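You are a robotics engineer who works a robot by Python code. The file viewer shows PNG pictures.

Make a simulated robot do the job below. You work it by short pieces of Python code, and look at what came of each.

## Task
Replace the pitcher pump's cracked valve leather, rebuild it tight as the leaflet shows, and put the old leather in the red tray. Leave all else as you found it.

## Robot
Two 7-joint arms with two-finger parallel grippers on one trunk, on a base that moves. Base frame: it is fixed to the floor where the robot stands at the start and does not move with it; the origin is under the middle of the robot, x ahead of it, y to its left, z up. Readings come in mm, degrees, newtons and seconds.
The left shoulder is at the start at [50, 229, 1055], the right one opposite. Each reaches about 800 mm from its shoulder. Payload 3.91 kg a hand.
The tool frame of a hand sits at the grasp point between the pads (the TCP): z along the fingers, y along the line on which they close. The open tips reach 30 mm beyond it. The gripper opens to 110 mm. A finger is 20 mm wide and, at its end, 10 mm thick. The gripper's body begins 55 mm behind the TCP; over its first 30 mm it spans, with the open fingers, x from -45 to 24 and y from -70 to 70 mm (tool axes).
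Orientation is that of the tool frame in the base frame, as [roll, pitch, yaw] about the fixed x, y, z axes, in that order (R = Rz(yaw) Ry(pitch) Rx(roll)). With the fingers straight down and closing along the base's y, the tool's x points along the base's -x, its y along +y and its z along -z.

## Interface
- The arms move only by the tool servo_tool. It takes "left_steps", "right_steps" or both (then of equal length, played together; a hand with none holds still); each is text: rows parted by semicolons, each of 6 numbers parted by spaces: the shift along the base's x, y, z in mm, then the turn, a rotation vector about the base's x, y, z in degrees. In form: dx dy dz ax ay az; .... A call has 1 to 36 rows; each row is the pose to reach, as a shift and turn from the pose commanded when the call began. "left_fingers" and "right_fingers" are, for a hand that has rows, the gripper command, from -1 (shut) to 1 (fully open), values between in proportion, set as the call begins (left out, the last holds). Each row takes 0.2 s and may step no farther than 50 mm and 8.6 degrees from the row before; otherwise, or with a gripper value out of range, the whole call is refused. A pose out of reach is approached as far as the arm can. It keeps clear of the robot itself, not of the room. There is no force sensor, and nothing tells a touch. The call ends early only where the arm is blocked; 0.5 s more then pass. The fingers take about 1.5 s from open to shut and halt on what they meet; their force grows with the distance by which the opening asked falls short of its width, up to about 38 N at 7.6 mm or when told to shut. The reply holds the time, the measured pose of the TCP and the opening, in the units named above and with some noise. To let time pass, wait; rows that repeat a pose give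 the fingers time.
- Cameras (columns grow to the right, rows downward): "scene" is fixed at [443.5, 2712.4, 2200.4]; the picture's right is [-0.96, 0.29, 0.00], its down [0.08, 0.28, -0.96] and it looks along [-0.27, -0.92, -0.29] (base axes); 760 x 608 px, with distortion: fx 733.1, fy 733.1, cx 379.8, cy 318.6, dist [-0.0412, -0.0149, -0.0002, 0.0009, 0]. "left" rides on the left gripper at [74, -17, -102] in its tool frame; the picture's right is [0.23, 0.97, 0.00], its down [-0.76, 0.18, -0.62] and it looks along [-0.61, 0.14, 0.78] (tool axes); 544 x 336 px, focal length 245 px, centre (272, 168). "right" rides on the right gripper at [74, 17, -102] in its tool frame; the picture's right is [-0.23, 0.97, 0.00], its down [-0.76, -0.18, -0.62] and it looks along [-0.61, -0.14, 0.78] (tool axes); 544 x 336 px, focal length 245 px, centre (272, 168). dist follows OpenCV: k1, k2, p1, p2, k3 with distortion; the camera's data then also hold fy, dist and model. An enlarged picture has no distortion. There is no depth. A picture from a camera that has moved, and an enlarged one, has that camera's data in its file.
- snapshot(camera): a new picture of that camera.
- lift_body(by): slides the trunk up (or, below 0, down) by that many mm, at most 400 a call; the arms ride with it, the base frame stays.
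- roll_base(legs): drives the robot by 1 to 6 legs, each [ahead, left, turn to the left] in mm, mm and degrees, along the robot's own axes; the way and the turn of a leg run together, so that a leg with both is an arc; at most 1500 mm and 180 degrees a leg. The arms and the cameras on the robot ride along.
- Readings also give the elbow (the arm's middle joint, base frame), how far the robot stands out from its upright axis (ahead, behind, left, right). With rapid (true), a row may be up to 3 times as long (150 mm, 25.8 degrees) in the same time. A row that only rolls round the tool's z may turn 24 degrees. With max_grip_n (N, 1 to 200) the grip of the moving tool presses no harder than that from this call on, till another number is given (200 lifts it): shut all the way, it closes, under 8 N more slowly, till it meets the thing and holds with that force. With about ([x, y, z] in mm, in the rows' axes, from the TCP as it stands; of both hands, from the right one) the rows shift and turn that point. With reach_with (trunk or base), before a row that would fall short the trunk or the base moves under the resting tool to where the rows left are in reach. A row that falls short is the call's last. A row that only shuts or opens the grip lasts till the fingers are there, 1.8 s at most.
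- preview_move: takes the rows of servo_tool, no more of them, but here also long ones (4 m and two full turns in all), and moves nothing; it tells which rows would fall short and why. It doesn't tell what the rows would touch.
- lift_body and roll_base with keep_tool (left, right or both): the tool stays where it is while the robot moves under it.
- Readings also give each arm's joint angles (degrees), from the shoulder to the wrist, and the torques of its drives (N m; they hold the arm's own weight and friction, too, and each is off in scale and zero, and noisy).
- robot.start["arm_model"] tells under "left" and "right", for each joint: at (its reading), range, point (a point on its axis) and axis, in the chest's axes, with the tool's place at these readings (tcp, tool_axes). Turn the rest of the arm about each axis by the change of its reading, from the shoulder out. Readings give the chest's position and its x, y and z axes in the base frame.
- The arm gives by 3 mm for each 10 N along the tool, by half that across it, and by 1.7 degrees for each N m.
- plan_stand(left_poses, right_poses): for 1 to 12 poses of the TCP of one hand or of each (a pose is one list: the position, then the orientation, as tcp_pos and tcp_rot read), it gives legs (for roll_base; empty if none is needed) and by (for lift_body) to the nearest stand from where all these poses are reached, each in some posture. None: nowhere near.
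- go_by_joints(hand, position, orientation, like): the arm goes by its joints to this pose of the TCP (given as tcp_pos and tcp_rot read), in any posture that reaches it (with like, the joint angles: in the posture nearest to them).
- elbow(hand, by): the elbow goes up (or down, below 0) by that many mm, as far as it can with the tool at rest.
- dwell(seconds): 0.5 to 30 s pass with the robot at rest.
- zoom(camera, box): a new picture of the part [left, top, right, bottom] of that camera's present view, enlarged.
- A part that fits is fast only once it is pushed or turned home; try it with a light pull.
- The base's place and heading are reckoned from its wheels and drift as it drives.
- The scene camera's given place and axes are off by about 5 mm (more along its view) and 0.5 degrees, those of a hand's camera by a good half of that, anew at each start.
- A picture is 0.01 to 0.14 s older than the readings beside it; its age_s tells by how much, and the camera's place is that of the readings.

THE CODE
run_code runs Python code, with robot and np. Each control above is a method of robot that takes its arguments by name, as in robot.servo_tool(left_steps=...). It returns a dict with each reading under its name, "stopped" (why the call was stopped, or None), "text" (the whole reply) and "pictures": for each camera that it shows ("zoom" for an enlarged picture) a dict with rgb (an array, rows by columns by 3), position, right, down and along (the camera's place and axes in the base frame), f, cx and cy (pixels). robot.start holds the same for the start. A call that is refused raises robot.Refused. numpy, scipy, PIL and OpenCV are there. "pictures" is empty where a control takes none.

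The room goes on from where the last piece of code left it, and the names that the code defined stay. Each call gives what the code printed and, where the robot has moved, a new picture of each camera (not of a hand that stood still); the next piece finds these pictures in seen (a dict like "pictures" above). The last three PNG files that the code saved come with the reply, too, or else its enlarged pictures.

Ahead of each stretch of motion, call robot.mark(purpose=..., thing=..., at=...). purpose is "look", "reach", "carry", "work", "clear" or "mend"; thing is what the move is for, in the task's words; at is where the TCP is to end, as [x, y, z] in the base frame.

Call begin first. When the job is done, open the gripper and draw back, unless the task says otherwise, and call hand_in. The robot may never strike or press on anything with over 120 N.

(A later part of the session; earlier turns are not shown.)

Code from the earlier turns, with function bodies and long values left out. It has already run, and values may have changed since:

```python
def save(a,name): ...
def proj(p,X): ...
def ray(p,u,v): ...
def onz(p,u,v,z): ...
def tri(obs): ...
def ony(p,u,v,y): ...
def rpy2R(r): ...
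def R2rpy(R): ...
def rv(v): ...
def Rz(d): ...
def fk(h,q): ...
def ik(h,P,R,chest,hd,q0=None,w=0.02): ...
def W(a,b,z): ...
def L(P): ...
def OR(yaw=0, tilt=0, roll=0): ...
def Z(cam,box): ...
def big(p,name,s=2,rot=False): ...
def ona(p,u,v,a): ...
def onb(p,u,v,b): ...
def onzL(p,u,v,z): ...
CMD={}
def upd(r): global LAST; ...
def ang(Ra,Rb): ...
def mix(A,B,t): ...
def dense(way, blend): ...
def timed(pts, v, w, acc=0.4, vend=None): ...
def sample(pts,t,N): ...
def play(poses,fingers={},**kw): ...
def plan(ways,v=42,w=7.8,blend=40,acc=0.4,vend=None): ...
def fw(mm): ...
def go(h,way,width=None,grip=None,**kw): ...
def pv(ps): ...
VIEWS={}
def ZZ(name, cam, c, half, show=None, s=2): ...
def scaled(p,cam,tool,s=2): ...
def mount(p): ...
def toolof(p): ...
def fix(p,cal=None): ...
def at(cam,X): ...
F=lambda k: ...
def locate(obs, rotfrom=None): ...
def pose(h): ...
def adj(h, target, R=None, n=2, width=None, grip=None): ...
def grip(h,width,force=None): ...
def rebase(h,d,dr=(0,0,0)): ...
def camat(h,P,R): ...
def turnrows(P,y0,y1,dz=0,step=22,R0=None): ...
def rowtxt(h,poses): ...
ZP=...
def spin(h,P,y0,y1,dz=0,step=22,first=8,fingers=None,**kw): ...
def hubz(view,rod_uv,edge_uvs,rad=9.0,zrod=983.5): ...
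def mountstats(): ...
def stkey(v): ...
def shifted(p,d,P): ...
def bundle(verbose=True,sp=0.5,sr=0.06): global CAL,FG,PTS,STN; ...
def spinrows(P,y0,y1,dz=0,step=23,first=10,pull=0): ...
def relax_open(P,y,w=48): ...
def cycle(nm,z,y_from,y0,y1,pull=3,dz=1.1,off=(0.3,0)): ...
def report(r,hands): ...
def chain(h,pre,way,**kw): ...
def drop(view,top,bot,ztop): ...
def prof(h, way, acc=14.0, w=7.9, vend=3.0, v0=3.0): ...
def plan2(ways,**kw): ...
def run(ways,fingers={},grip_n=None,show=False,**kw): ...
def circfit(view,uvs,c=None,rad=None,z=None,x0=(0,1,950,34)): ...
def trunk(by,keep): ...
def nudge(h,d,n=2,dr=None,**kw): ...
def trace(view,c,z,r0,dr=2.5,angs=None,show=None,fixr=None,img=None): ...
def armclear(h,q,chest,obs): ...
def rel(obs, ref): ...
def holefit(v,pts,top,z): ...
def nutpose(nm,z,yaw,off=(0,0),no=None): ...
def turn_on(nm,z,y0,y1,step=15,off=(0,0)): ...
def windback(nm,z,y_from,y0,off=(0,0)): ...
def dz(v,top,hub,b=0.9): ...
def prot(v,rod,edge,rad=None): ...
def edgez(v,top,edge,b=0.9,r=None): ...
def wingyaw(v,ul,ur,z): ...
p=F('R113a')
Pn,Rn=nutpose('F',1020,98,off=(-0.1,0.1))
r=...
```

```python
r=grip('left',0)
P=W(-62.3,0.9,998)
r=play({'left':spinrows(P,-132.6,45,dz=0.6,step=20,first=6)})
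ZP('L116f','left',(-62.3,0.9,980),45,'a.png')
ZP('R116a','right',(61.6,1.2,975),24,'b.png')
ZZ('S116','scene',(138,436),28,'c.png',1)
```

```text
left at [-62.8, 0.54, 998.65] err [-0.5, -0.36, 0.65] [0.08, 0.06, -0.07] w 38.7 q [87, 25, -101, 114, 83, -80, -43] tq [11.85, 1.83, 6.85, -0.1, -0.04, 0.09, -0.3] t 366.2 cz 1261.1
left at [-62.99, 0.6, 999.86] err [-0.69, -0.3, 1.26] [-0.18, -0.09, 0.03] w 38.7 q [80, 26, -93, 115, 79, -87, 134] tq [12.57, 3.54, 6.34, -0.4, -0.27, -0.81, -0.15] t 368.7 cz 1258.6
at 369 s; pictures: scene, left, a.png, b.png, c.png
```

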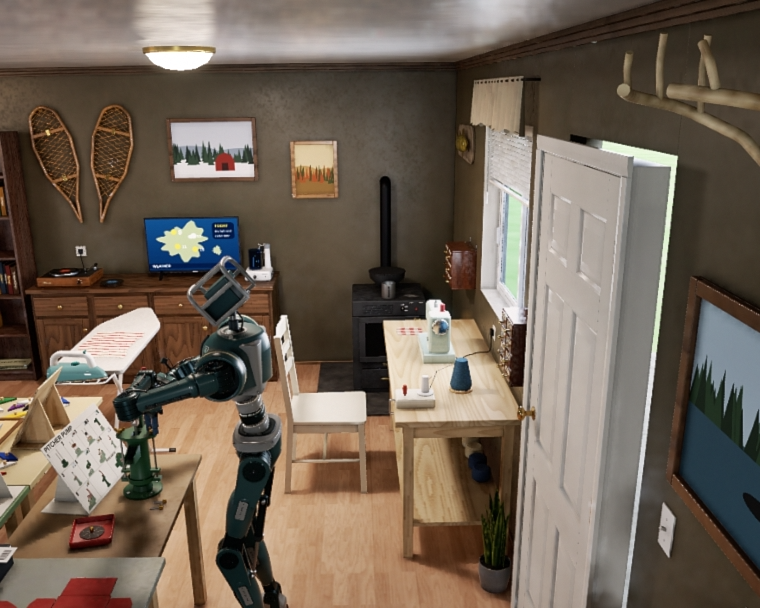

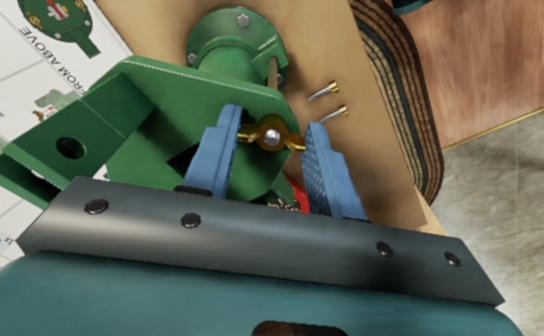

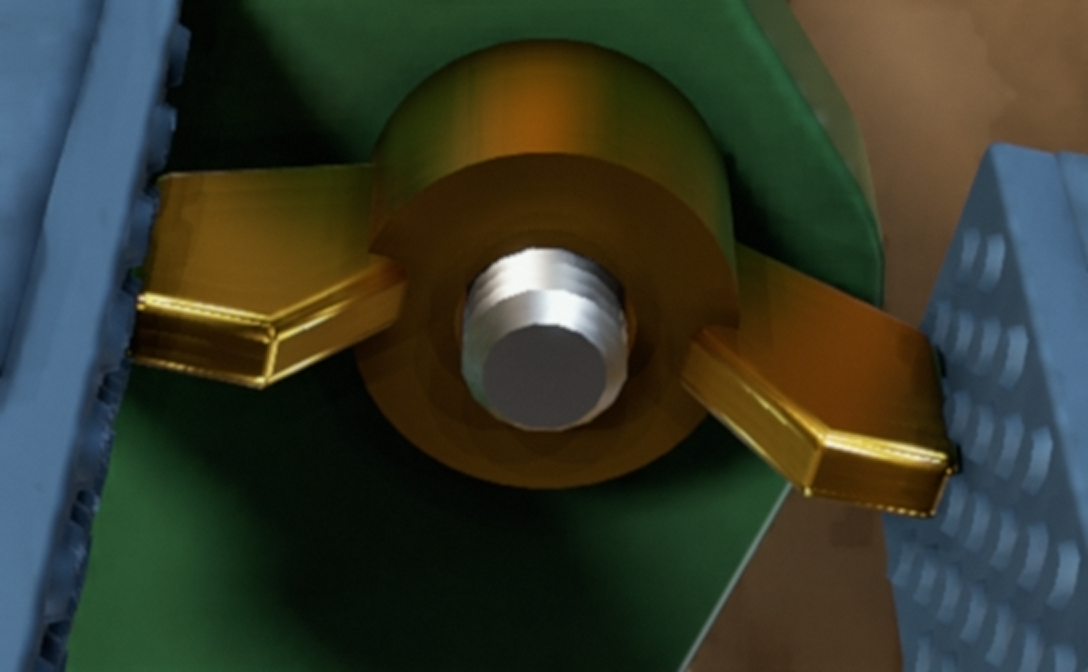

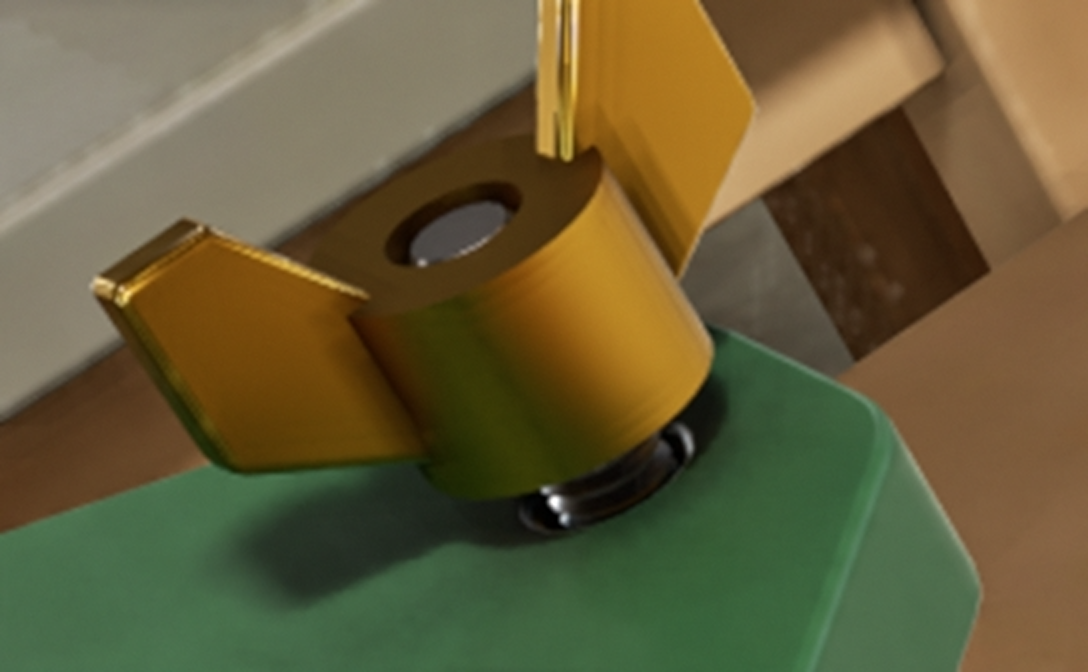

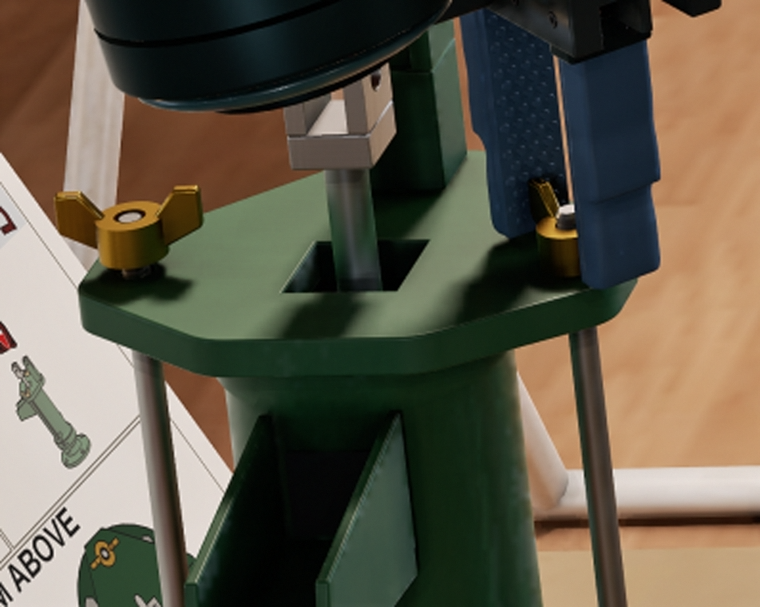

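```python
print(dz('R116a',(460,232),(606,477),1.2),dz('R116a',(460,232),(454,224),1.2))
print(prot('L116f',(545,377),[(547,152),(547,489),(738,315),(425,190),(670,193),(415,442),(675,445)]))
A=VIEWS['S116']['rgb'];B=VIEWS['S95']['rgb'];print(VIEWS['S116']['cy'],VIEWS['S95']['cy'])
ZZ('S116b','scene',(138,428),28,'a.png',1);save(B,'b.png')
```

```text
[ -0.3   0.  -16.2] [-0.1  0.   0.6]
('L116f', np.float64(4.52), np.float64(9.51), [0.08, 0.1, -0.07, -0.03, -0.01, -0.07, -0.01])
-1265.0 -1159.8
at 369 s; pictures: a.png, b.png
```

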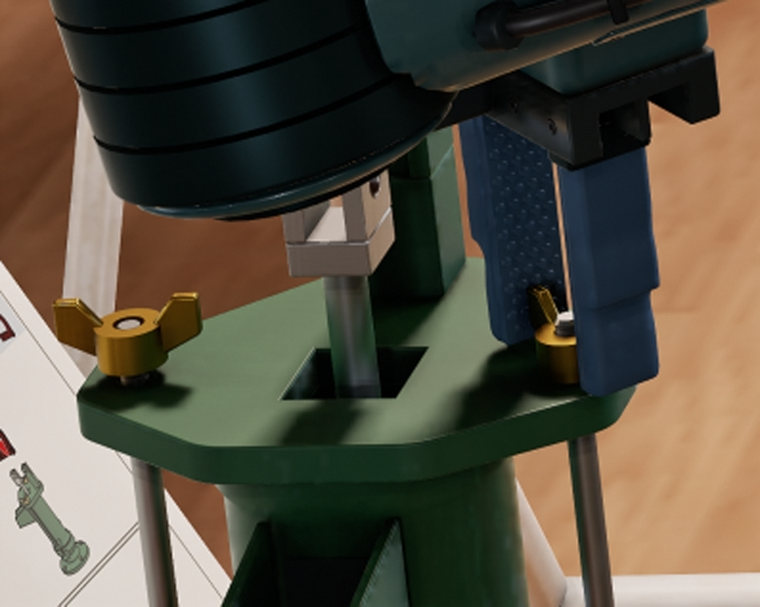

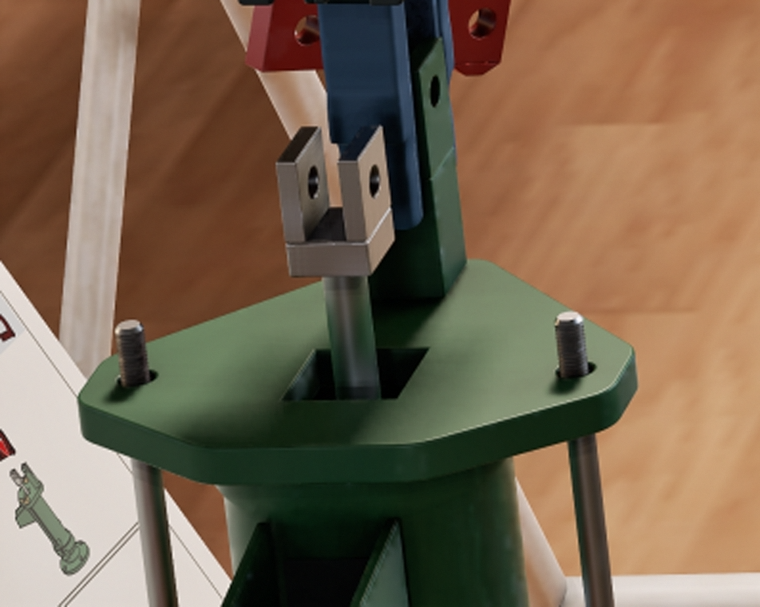

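```python
r=turn_on('N',998.7,45,67,step=12)
ZP('R117a','right',(61.6,1.2,975),24,'b.png')
ZZ('S117','scene',(138,428),28,'a.png',1)
```

```text
left at [-62.48, 0.08, 999.02] err [-0.18, -0.82, 0.25] [-0.23, -0.12, -0.12] w 38.7 q [78, 26, -91, 115, 78, -88, 156] tq [12.02, 3.6, 6.48, -0.57, -0.51, -0.86, -0.14] t 369.5 cz 1258.5
at 369 s; pictures: scene, left, b.png, a.png
```

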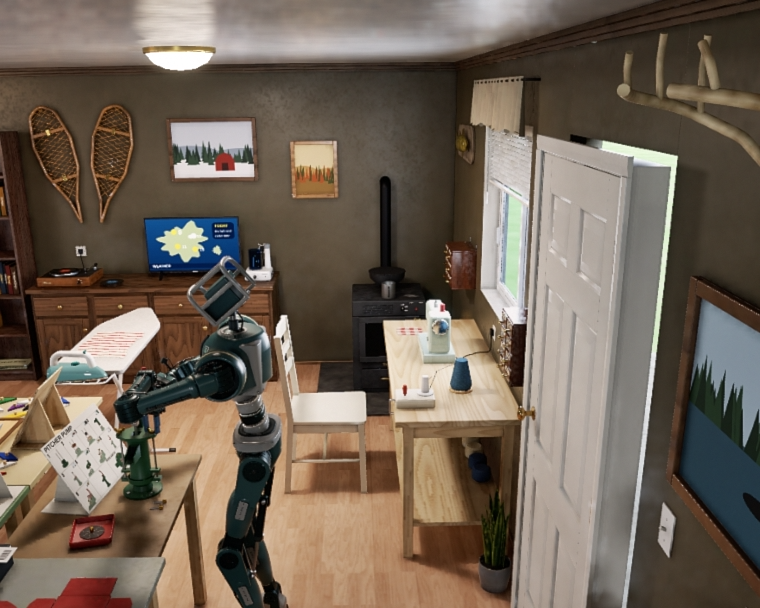

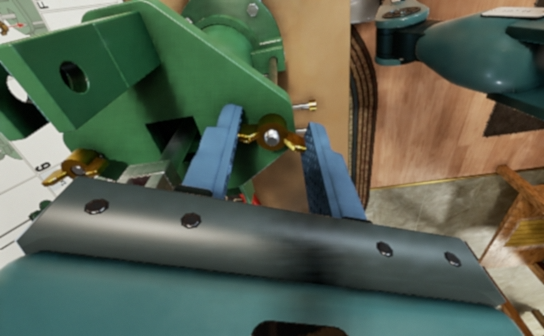

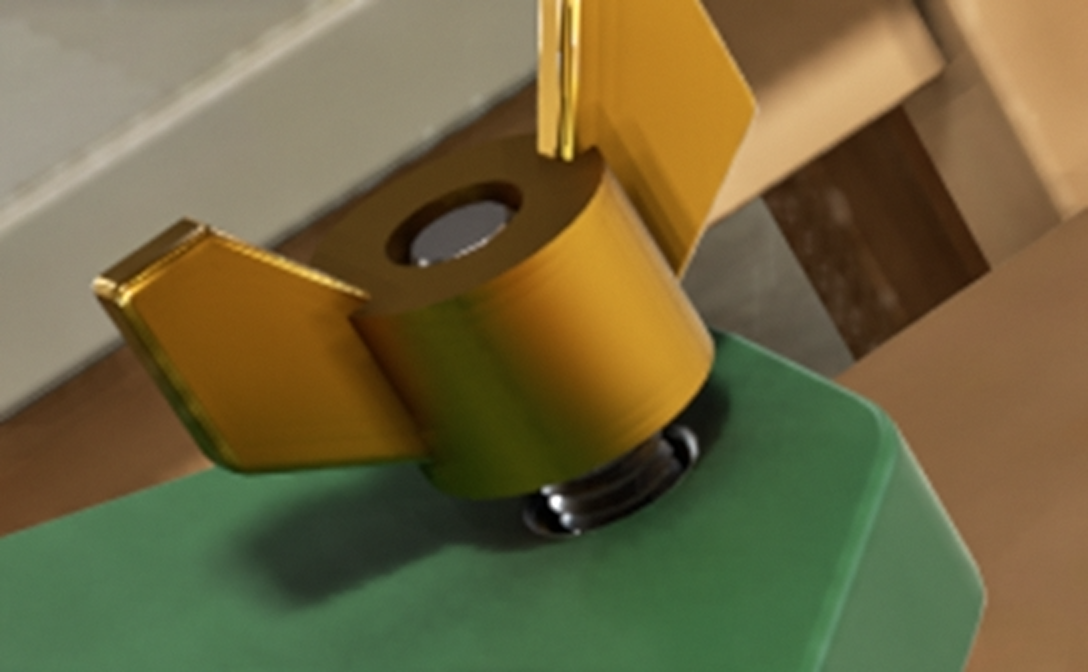

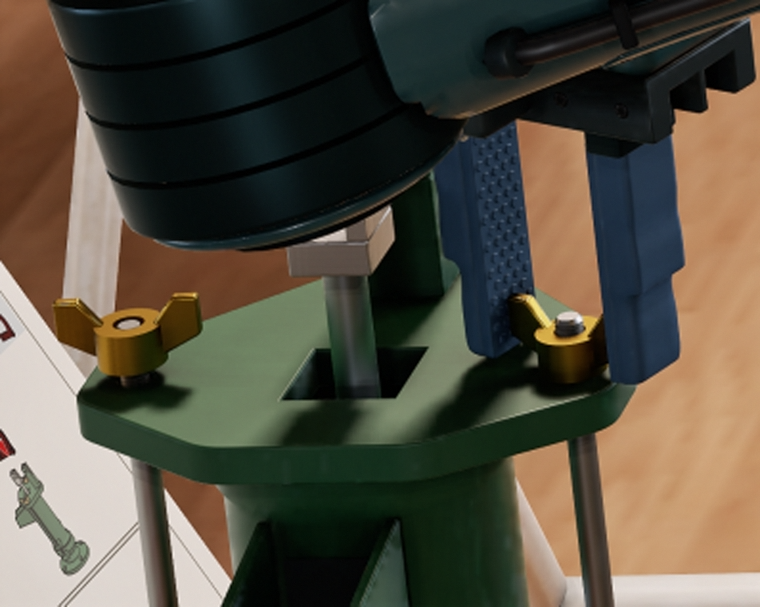

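```python
robot.mark(purpose='clear',thing='wing nut',at=W(-62.3,0.9,1080).round(0).tolist())
r=play({'left':[CMD['left']]*2},{'left':fw(50)})
robot.mark(purpose='reach',thing='wing nut',at=W(61.6,1.2,1003).round(0).tolist())
r=run({'left':[(W(-62.3,0.9,1084),OR(72,0),28,22),(W(61.6,1.2,1084),OR(93,0),35,22),(W(61.4,1.2,1030),OR(98,0),25,5),(W(61.4,1.2,1003),OR(98,0),14,0)]},acc=10,v0=8,vend=4,show=True)
if r:
    ZP('L118f','left',(61.6,1.2,984),45,'a.png')
    ZP('R118a','right',(-62.3,0.9,976),24,'b.png')
```

```text
left at [-62.12, 1.67, 998.6] err [0.18, 0.77, -0.18] [0.3, -0.01, -0.03] w 49.8 q [78, 26, -91, 114, 78, -89, 156] tq [12.11, 1.18, 6.45, 0.62, 0.06, -0.03, -0.26] t 370.2 cz 1259.8
left [[-62, 1, 1010], [-62, 1, 1030], [-62, 1, 1056], [-59, 1, 1076], [-46, 1, 1084], [-22, 1, 1084], [10, 1, 1084], [38, 1, 1084], [55, 1, 1079], [61, 1, 1064], [61, 1, 1041], [61, 1, 1024], [61, 1, 1011], [61, 1, 1003]]
left at [61.74, 2.38, 1002.83] err [0.34, 1.18, -0.17] [0.04, -0.26, -0.13] w 49.8 q [80, 20, -88, 87, 80, -88, 164] tq [14.15, 1.76, 6.87, 0.35, 0.01, -0.04, -0.21] t 373.5 cz 1259.4
at 373 s; pictures: scene, left, a.png, b.png
```

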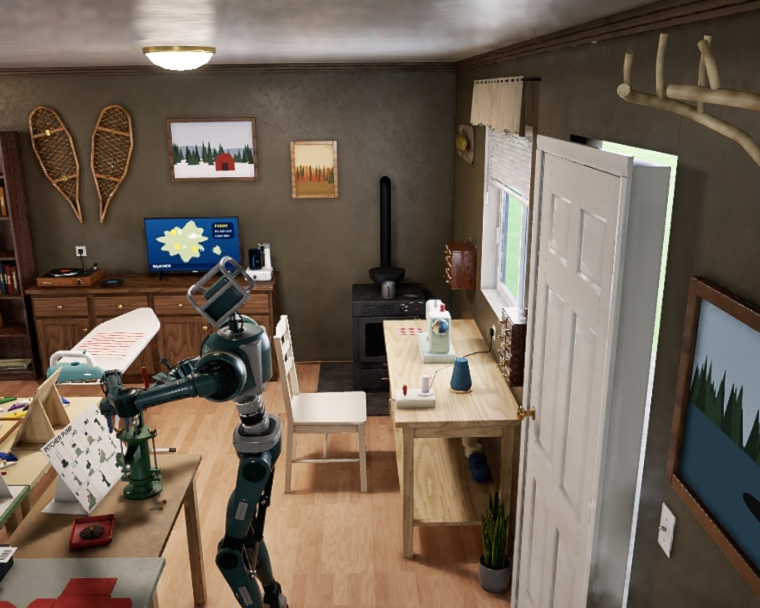

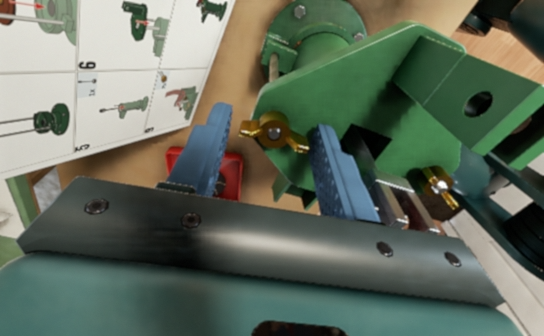

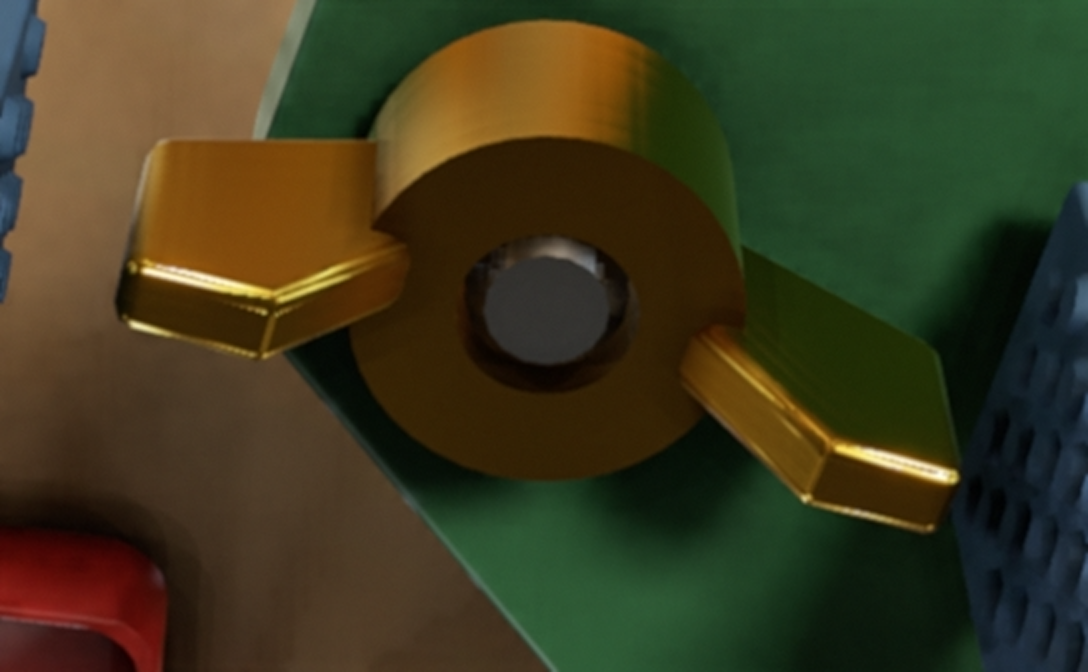

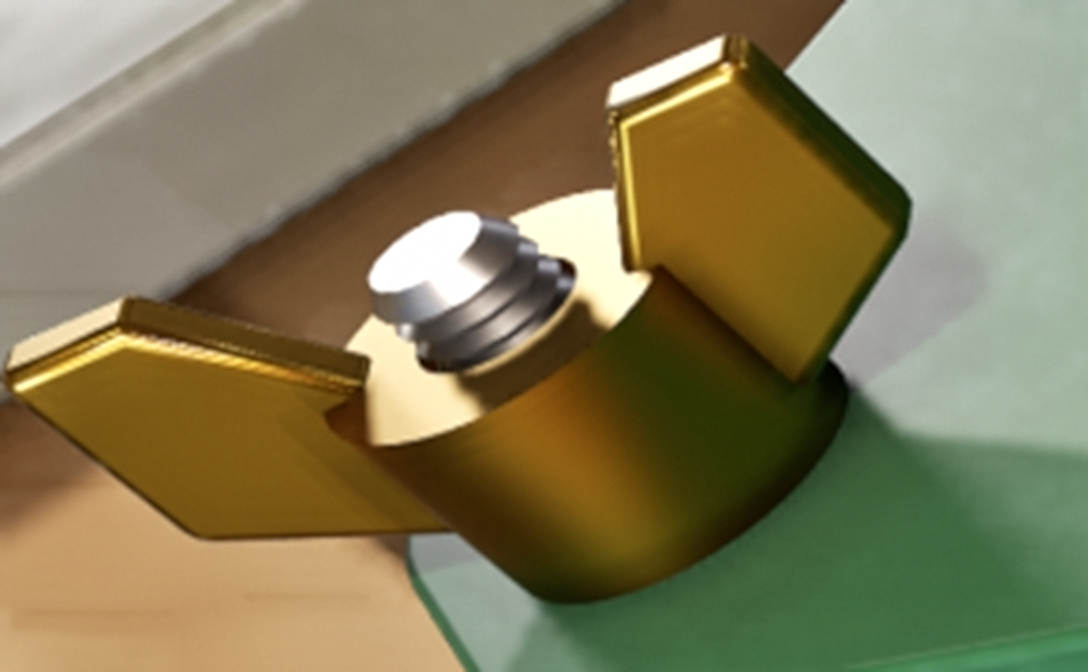

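```python
print(wingyaw('L118f',(268,332),(820,475),990))
r=play({'left':[(W(61.5,0.9,1003),OR(96,0))]*3},{'left':-1})
robot.mark(purpose='work',thing='wing nut',at=W(61.6,1.2,998).round(0).tolist())
P=W(61.5,1.1,1002)
r=play({'left':[(P,OR(96,0))]+spinrows(P,96,-230,dz=-1.1)})
ZP('R119a','right',(61.6,1.2,975),24,'b.png')
ZP('L119f','left',(61.6,1.2,984),45,'a.png')
```

```text
(np.float64(94.4), np.float64(26.4))
left at [60.27, 2.8, 1002.1] err [-1.23, 1.9, -0.9] [0.04, -0.12, -0.13] w 38.8 q [80, 20, -88, 87, 80, -88, 162] tq [17.02, 0.48, 9.16, -0.38, -0.36, 0.54, -0.31] t 374.9 cz 1259.3
left at [58.99, 2.13, 1001.69] err [-2.51, 1.03, 0.79] [0.16, 0.06, -0.27] w 38.9 q [86, 20, -97, 86, 87, -82, -163] tq [14.91, 1.38, 8.12, -1.04, -0.46, 0.97, -0.28] t 378.5 cz 1260.2
at 378 s; pictures: scene, left, b.png, a.png
```

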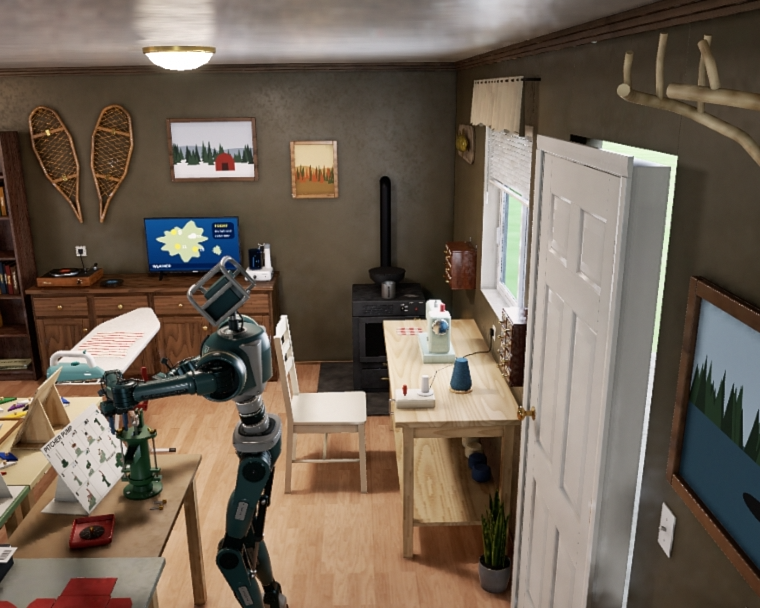

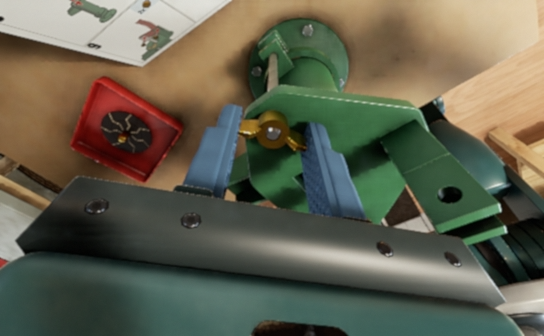

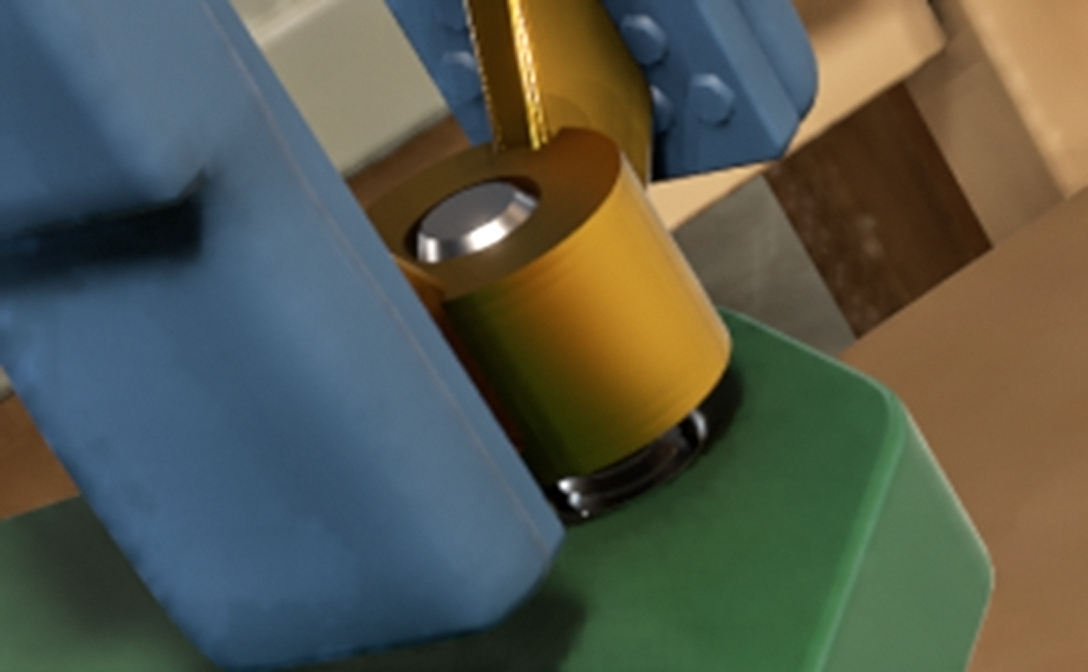

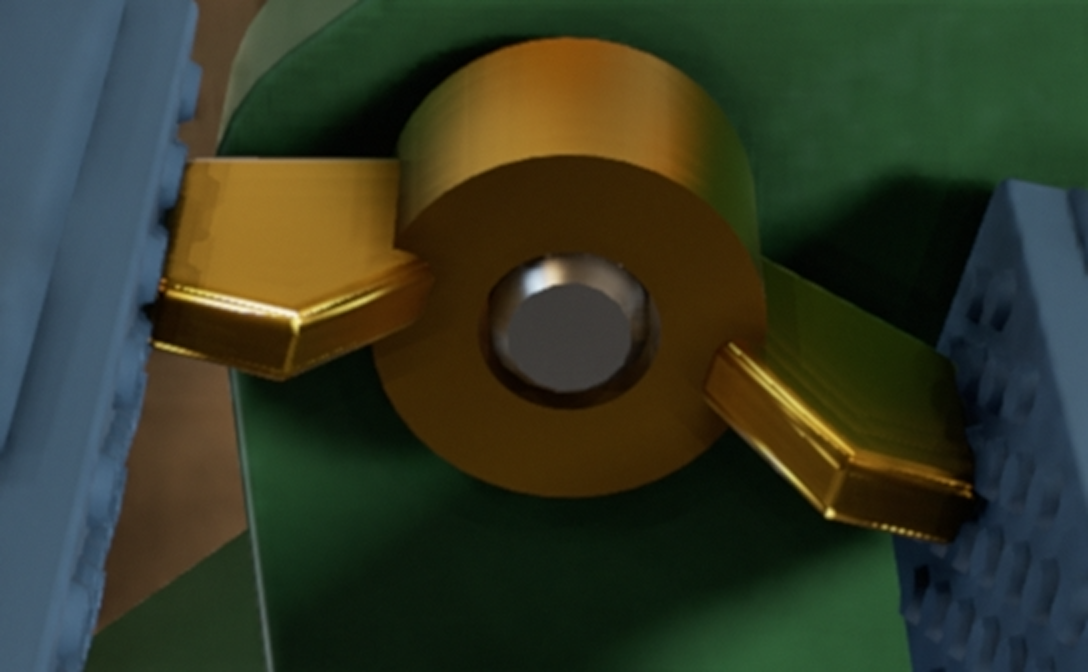

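```python
OF=(-0.6,0.4)
cycle('F',1001.0,-230,38,-230,pull=0,dz=-0.94,off=OF)
cycle('F',1000.2,-230,40,-230,pull=0,dz=-0.94,off=OF)
ZP('R120a','right',(61.6,1.2,975),24,'a.png')
cycle('F',999.4,-230,40,-230,pull=0,dz=-0.94,off=OF)
ZP('R121a','right',(61.6,1.2,975),24,'b.png')
ZP('L121f','left',(61.6,1.2,981),45,'c.png')
```

```text
left at [61.36, 1.44, 1002.41] err [0.36, -0.16, 1.41] [0.2, 0.24, 0.23] w 47.6 q [82, 20, -91, 86, 83, -86, 105] tq [14.85, 1.34, 6.76, -0.34, -0.01, -0.1, -0.22] t 382.0 cz 1259.7
left at [61.13, 2.03, 1002.32] err [0.13, 0.43, 1.32] [-0.07, 0.13, 0.27] w 17.9 q [82, 20, -91, 86, 83, -86, 105] tq [14.29, 0.76, 6.96, 0.36, 0.35, -0.3, -0.26] t 382.9 cz 1259.6
left at [60.23, 2.25, 1001.88] err [-0.77, 0.65, 1.82] [0.02, 0.15, -0.13] w 17.9 q [86, 20, -96, 86, 86, -82, -163] tq [14.45, 1.89, 7.08, -1.22, -0.39, 0.12, -0.27] t 385.9 cz 1260.3
width 17.9 17.9 rise -0.45
left at [61.16, 1.43, 1000.34] err [0.16, -0.17, 0.14] [-0.05, 0.02, -0.18] w 47.9 q [82, 20, -91, 86, 83, -86, 106] tq [14.8, 2.0, 6.84, 0.1, 0.08, -0.05, -0.3] t 390.0 cz 1255.3
left at [61.92, 0.62, 999.45] err [0.92, -0.98, -0.75] [-0.06, 0.11, -0.17] w 38.8 q [82, 20, -91, 86, 83, -86, 106] tq [15.27, 0.95, 7.49, -0.12, -0.07, -0.09, -0.27] t 390.8 cz 1255.2
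left at [59.68, 1.64, 998.56] err [-1.32, 0.04, -0.7] [0.03, 0.22, -0.25] w 38.8 q [86, 20, -96, 86, 87, -82, -163] tq [14.4, 2.41, 7.12, -1.24, -0.52, 0.32, -0.32] t 393.8 cz 1255.7
width 38.8 38.8 rise -0.88
left at [61.45, 1.62, 1000.64] err [0.45, 0.02, 1.24] [-0.01, 0.19, 0.17] w 48.0 q [82, 20, -90, 86, 82, -86, 106] tq [14.79, 1.47, 6.95, 0.12, 0.12, -0.07, -0.3] t 397.4 cz 1257.4
left at [61.78, 2.75, 1000.64] err [0.78, 1.15, 1.24] [-0.19, 0.07, 0.05] w 17.8 q [81, 20, -90, 86, 82, -86, 107] tq [13.65, 2.13, 6.64, 0.3, 0.22, -0.34, -0.26] t 398.4 cz 1257.4
left at [61.37, 2.73, 999.32] err [0.37, 1.13, 0.86] [0.13, 0.21, -0.2] w 17.8 q [86, 20, -97, 86, 87, -82, -163] tq [14.5, 1.44, 6.77, -1.44, -0.44, -0.02, -0.32] t 401.4 cz 1255.8
width 17.8 17.8 rise -1.32
at 401 s; pictures: scene, left, a.png, b.png, c.png
```

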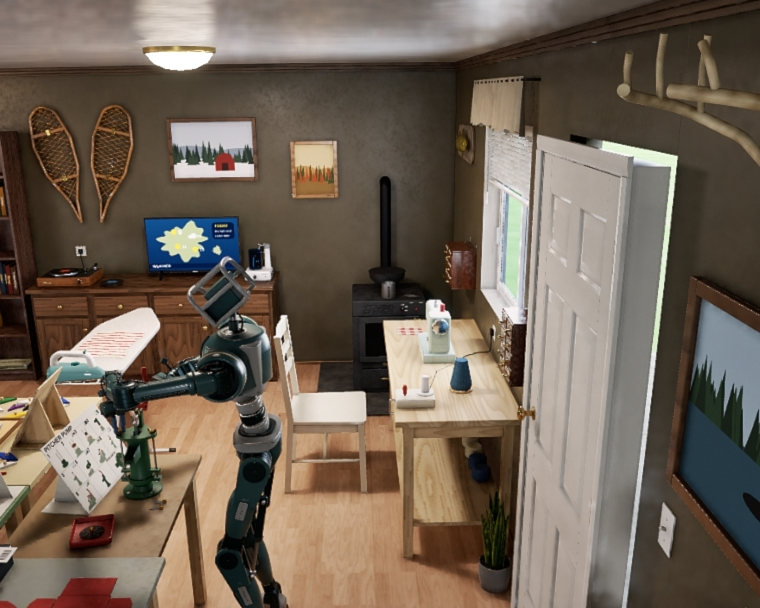

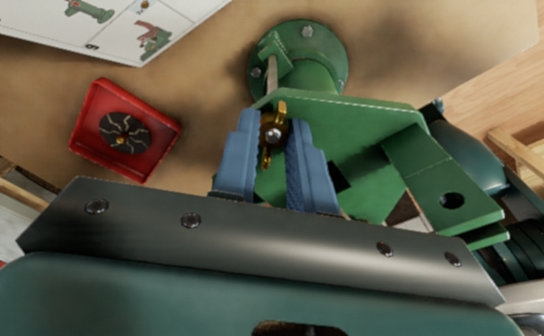

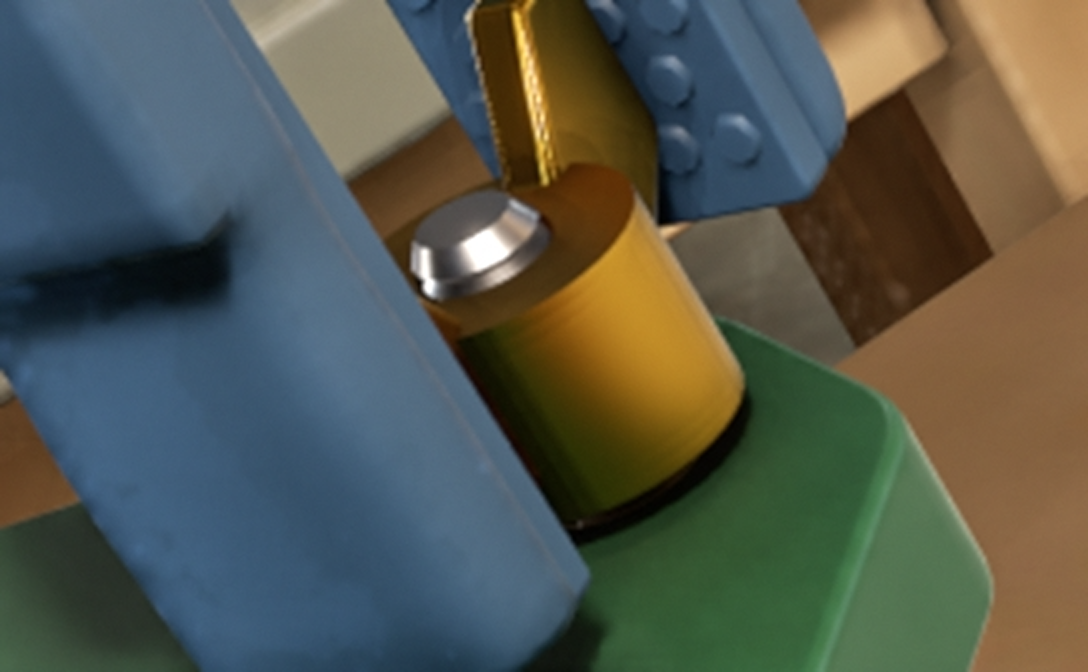

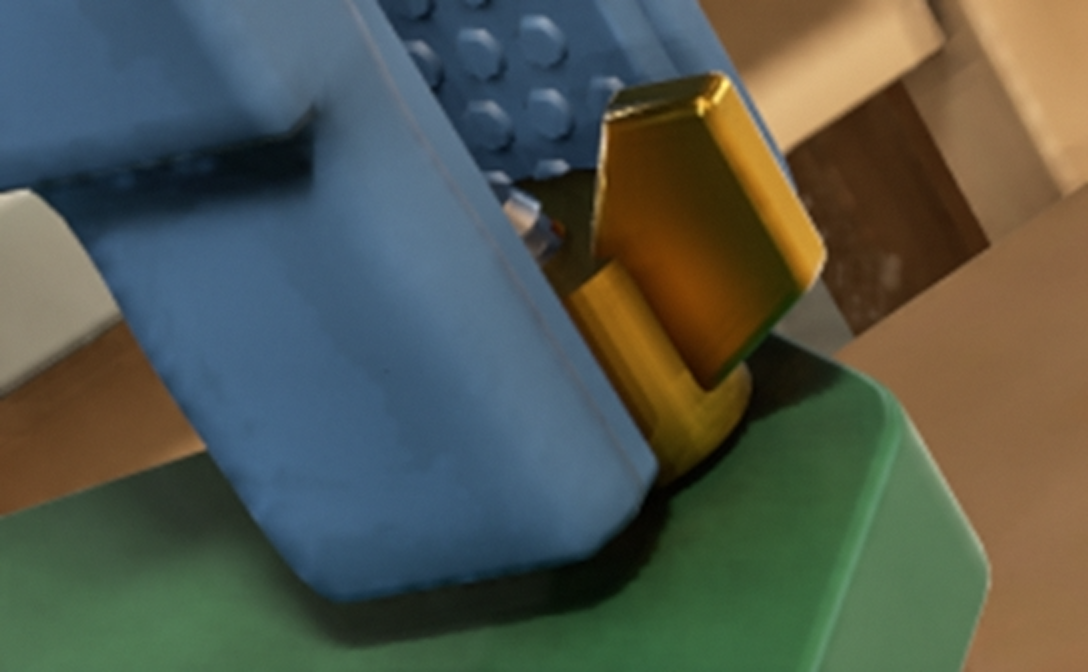

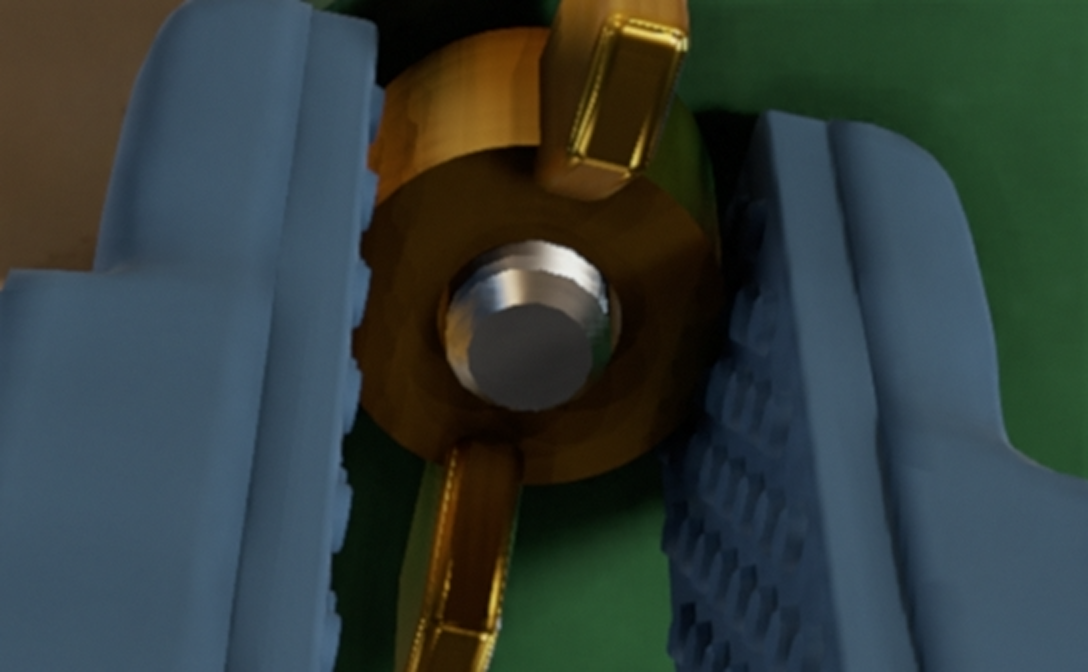

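```python
print(prot('L121f',(531,357),[(525,146),(550,485),(722,300),(420,180),(660,192),(400,435),(650,450)]))
cycle('F',998.8,-230,38,-230,pull=0,dz=-0.94,off=OF)
ZP('R122a','right',(61.6,1.2,975),24,'a.png')
ZP('L122f','left',(61.6,1.2,981),45,'b.png')
ZP('R122n','right',(-62.3,0.9,976),24,'c.png')
```

```text
('L121f', np.float64(3.04), np.float64(9.33), [0.16, 0.15, -0.11, -0.04, -0.04, -0.2, 0.08])
left at [61.39, 1.82, 999.42] err [0.39, 0.22, 0.62] [0.1, 0.09, 0.32] w 47.5 q [82, 20, -91, 86, 83, -86, 105] tq [14.11, 0.98, 6.84, -0.15, 0.0, 0.06, -0.28] t 405.1 cz 1255.5
left at [61.16, 1.64, 999.84] err [0.16, 0.04, 1.04] [0.02, 0.1, -0.03] w 38.9 q [82, 20, -91, 86, 83, -86, 105] tq [13.64, 1.13, 6.37, 1.03, 0.37, -0.25, -0.19] t 406.1 cz 1256.0
left at [59.92, 1.94, 998.06] err [-1.08, 0.34, 0.2] [-0.22, 0.13, -0.02] w 38.9 q [86, 20, -97, 86, 87, -81, -163] tq [14.67, 1.65, 7.5, -1.34, -0.52, 0.13, -0.29] t 409.1 cz 1257.3
width 38.9 38.9 rise -1.78
at 409 s; pictures: scene, left, a.png, b.png, c.png
```

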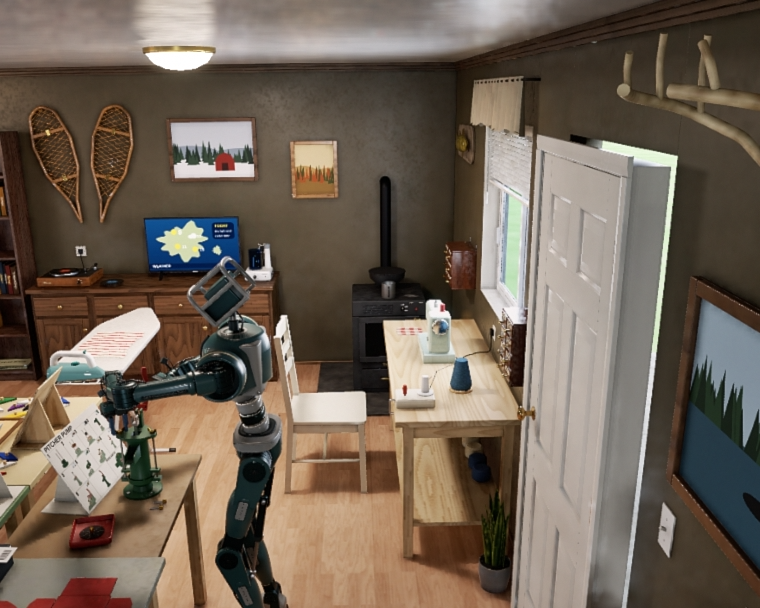

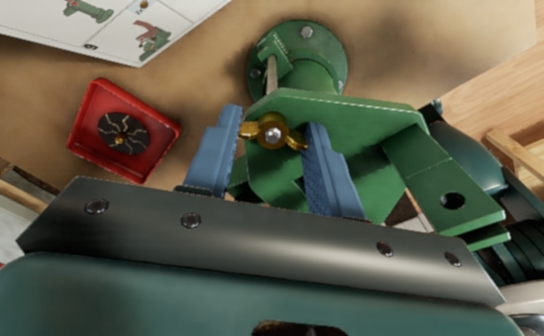

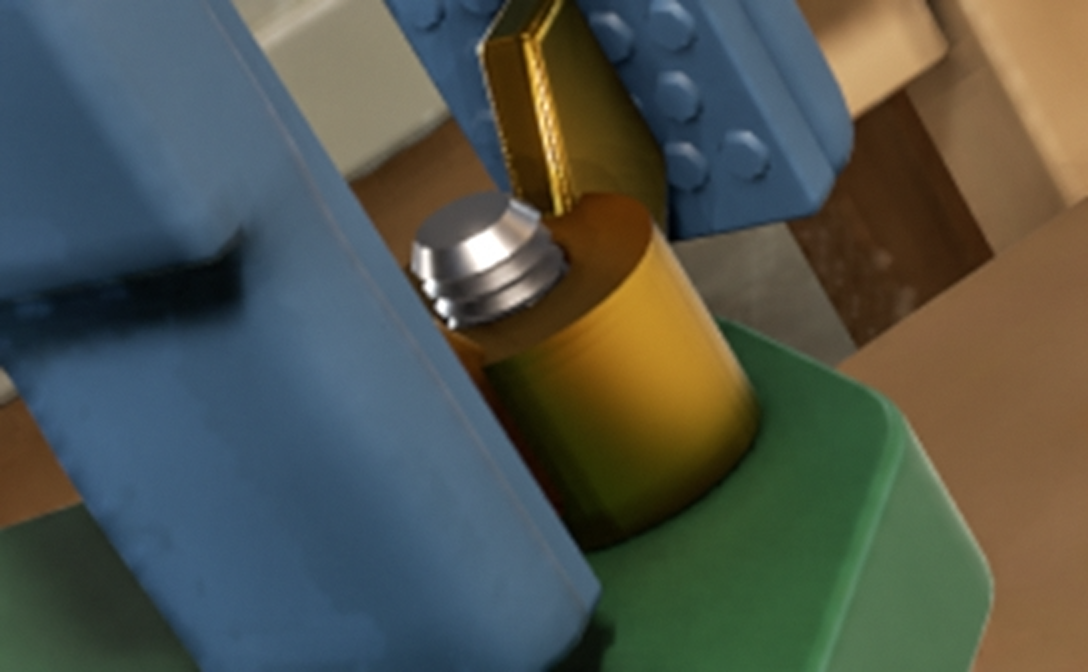

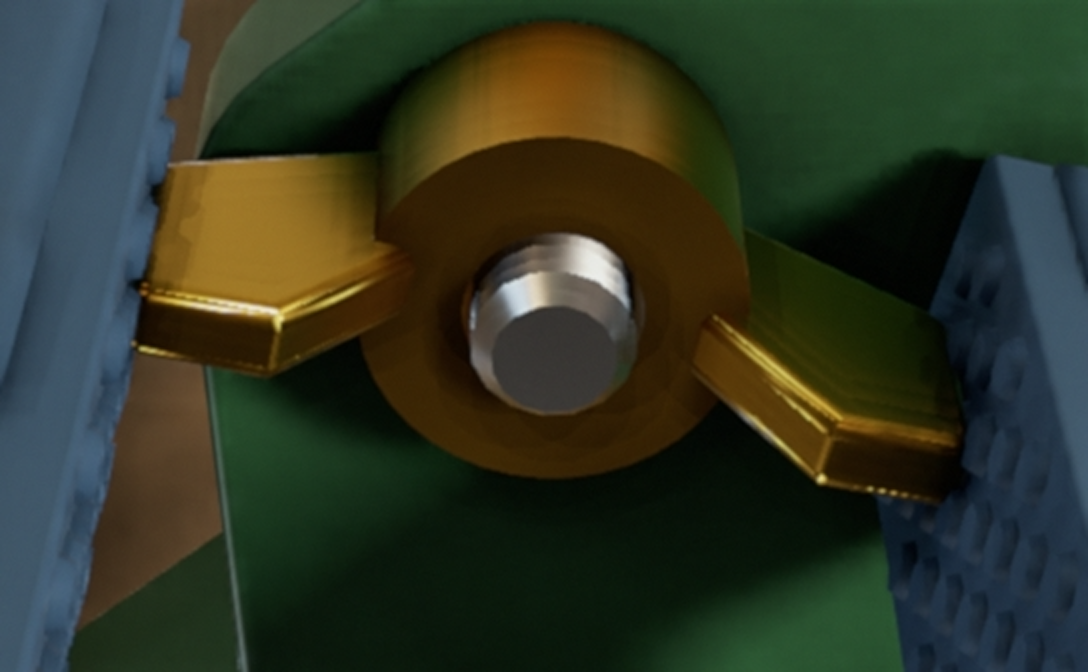

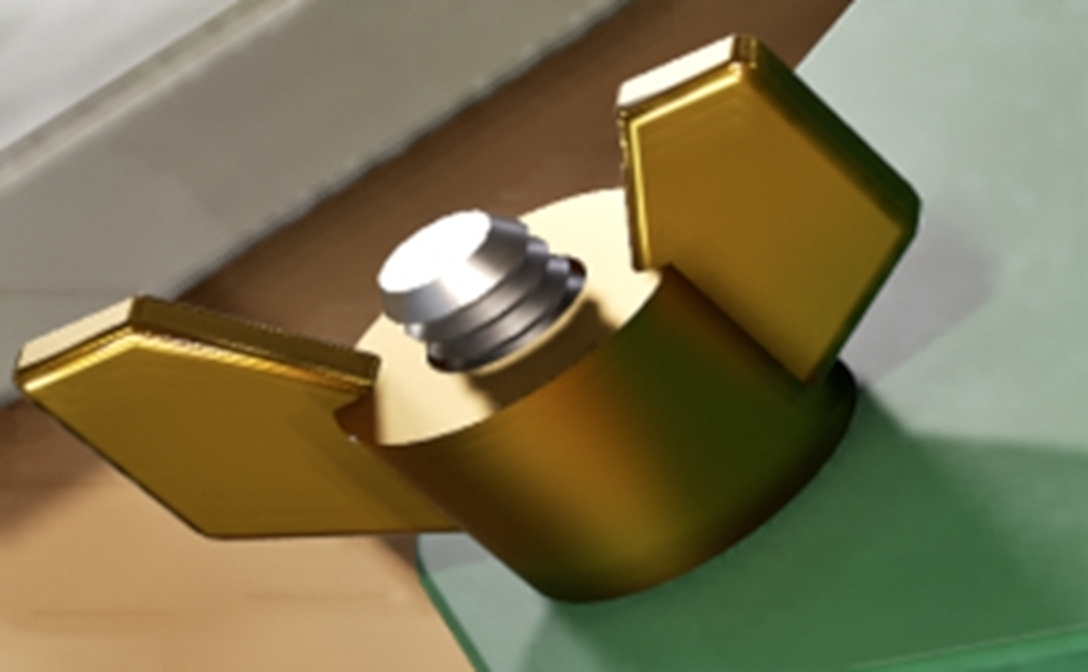

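```python
print(prot('L122f',(553,359),[(555,137),(555,479),(750,300),(435,177),(680,181),(425,434),(680,438)]))
windback('F',998.2,-230,-50,off=OF)
y=-50;z=998.2
r=turn_on('F',z,y,-86,step=18,off=OF);y=-86;z-=0.12
while y>-150:
    if abs(r['left_joint torques'][6]+0.27)>0.25 or r['stopped'] or abs(r['left_width']-38.8)>0.6: break
    y1=y-12;r=turn_on('F',z,y,y1,step=12,off=OF);z+=(y1-y)*1.25/360;y=y1
print(y,z)
ZP('R123a','right',(61.6,1.2,975),24,'a.png')
ZP('L123f','left',(61.6,1.2,981),45,'b.png')
ZP('R123n','right',(-62.3,0.9,976),24,'c.png')
```

```text
('L122f', np.float64(3.89), np.float64(9.35), [0.13, 0.06, 0.09, -0.13, -0.04, -0.14, 0.05])
left at [61.33, 0.95, 998.83] err [0.33, -0.65, 0.63] [0.02, 0.15, 0.24] w 48.0 q [84, 20, -94, 86, 85, -83, 17] tq [13.94, 1.02, 6.81, -0.27, 0.09, -0.01, -0.29] t 412.0 cz 1259.7
left at [61.23, 2.16, 999.47] err [0.23, 0.56, 1.27] [-0.1, 0.2, 0.1] w 38.7 q [84, 20, -94, 86, 85, -83, 17] tq [14.67, 2.21, 6.32, -0.99, -0.19, -0.54, -0.23] t 412.7 cz 1259.6
left at [61.56, 1.97, 998.83] err [0.56, 0.37, 0.75] [-0.01, 0.24, -0.08] w 38.7 q [84, 20, -94, 86, 85, -84, -19] tq [14.16, 2.44, 6.59, -0.88, -0.36, -0.48, -0.28] t 413.7 cz 1259.6
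left at [60.89, 1.18, 997.55] err [-0.11, -0.42, -0.49] [0.02, 0.28, 0.11] w 38.7 q [84, 20, -95, 86, 85, -83, -31] tq [14.0, 2.58, 6.17, -0.82, -0.31, -0.63, -0.28] t 414.3 cz 1259.2
left at [60.18, 0.6, 998.21] err [-0.82, -1.0, 0.21] [0.03, 0.27, 0.06] w 38.7 q [84, 20, -95, 86, 85, -83, -43] tq [13.88, 2.38, 6.32, -0.86, -0.3, -0.61, -0.29] t 414.9 cz 1259.2
left at [60.58, 1.01, 999.17] err [-0.42, -0.59, 1.21] [0.16, 0.16, 0.14] w 38.7 q [84, 20, -95, 86, 85, -83, -55] tq [14.76, 2.86, 6.98, -0.77, -0.24, -0.67, -0.29] t 415.5 cz 1259.2
left at [60.77, 0.7, 998.28] err [-0.23, -0.9, 0.36] [0.1, 0.28, -0.0] w 38.7 q [85, 20, -96, 86, 86, -82, -67] tq [14.93, 2.54, 7.11, -0.87, -0.24, -0.61, -0.31] t 416.1 cz 1257.6
left at [61.03, 2.42, 998.33] err [0.03, 0.82, 0.45] [0.19, 0.13, 0.19] w 38.7 q [85, 20, -96, 86, 86, -82, -79] tq [14.91, 2.59, 7.29, -0.87, -0.33, -0.59, -0.34] t 416.7 cz 1257.6
left at [60.34, 1.62, 997.7] err [-0.66, 0.02, -0.13] [0.04, 0.12, 0.16] w 38.7 q [85, 20, -96, 86, 86, -83, -91] tq [14.88, 2.6, 7.02, -0.77, -0.34, -0.62, -0.44] t 417.4 cz 1257.6
-158 997.8300000000003
at 417 s; pictures: scene, left, a.png, b.png, c.png
```

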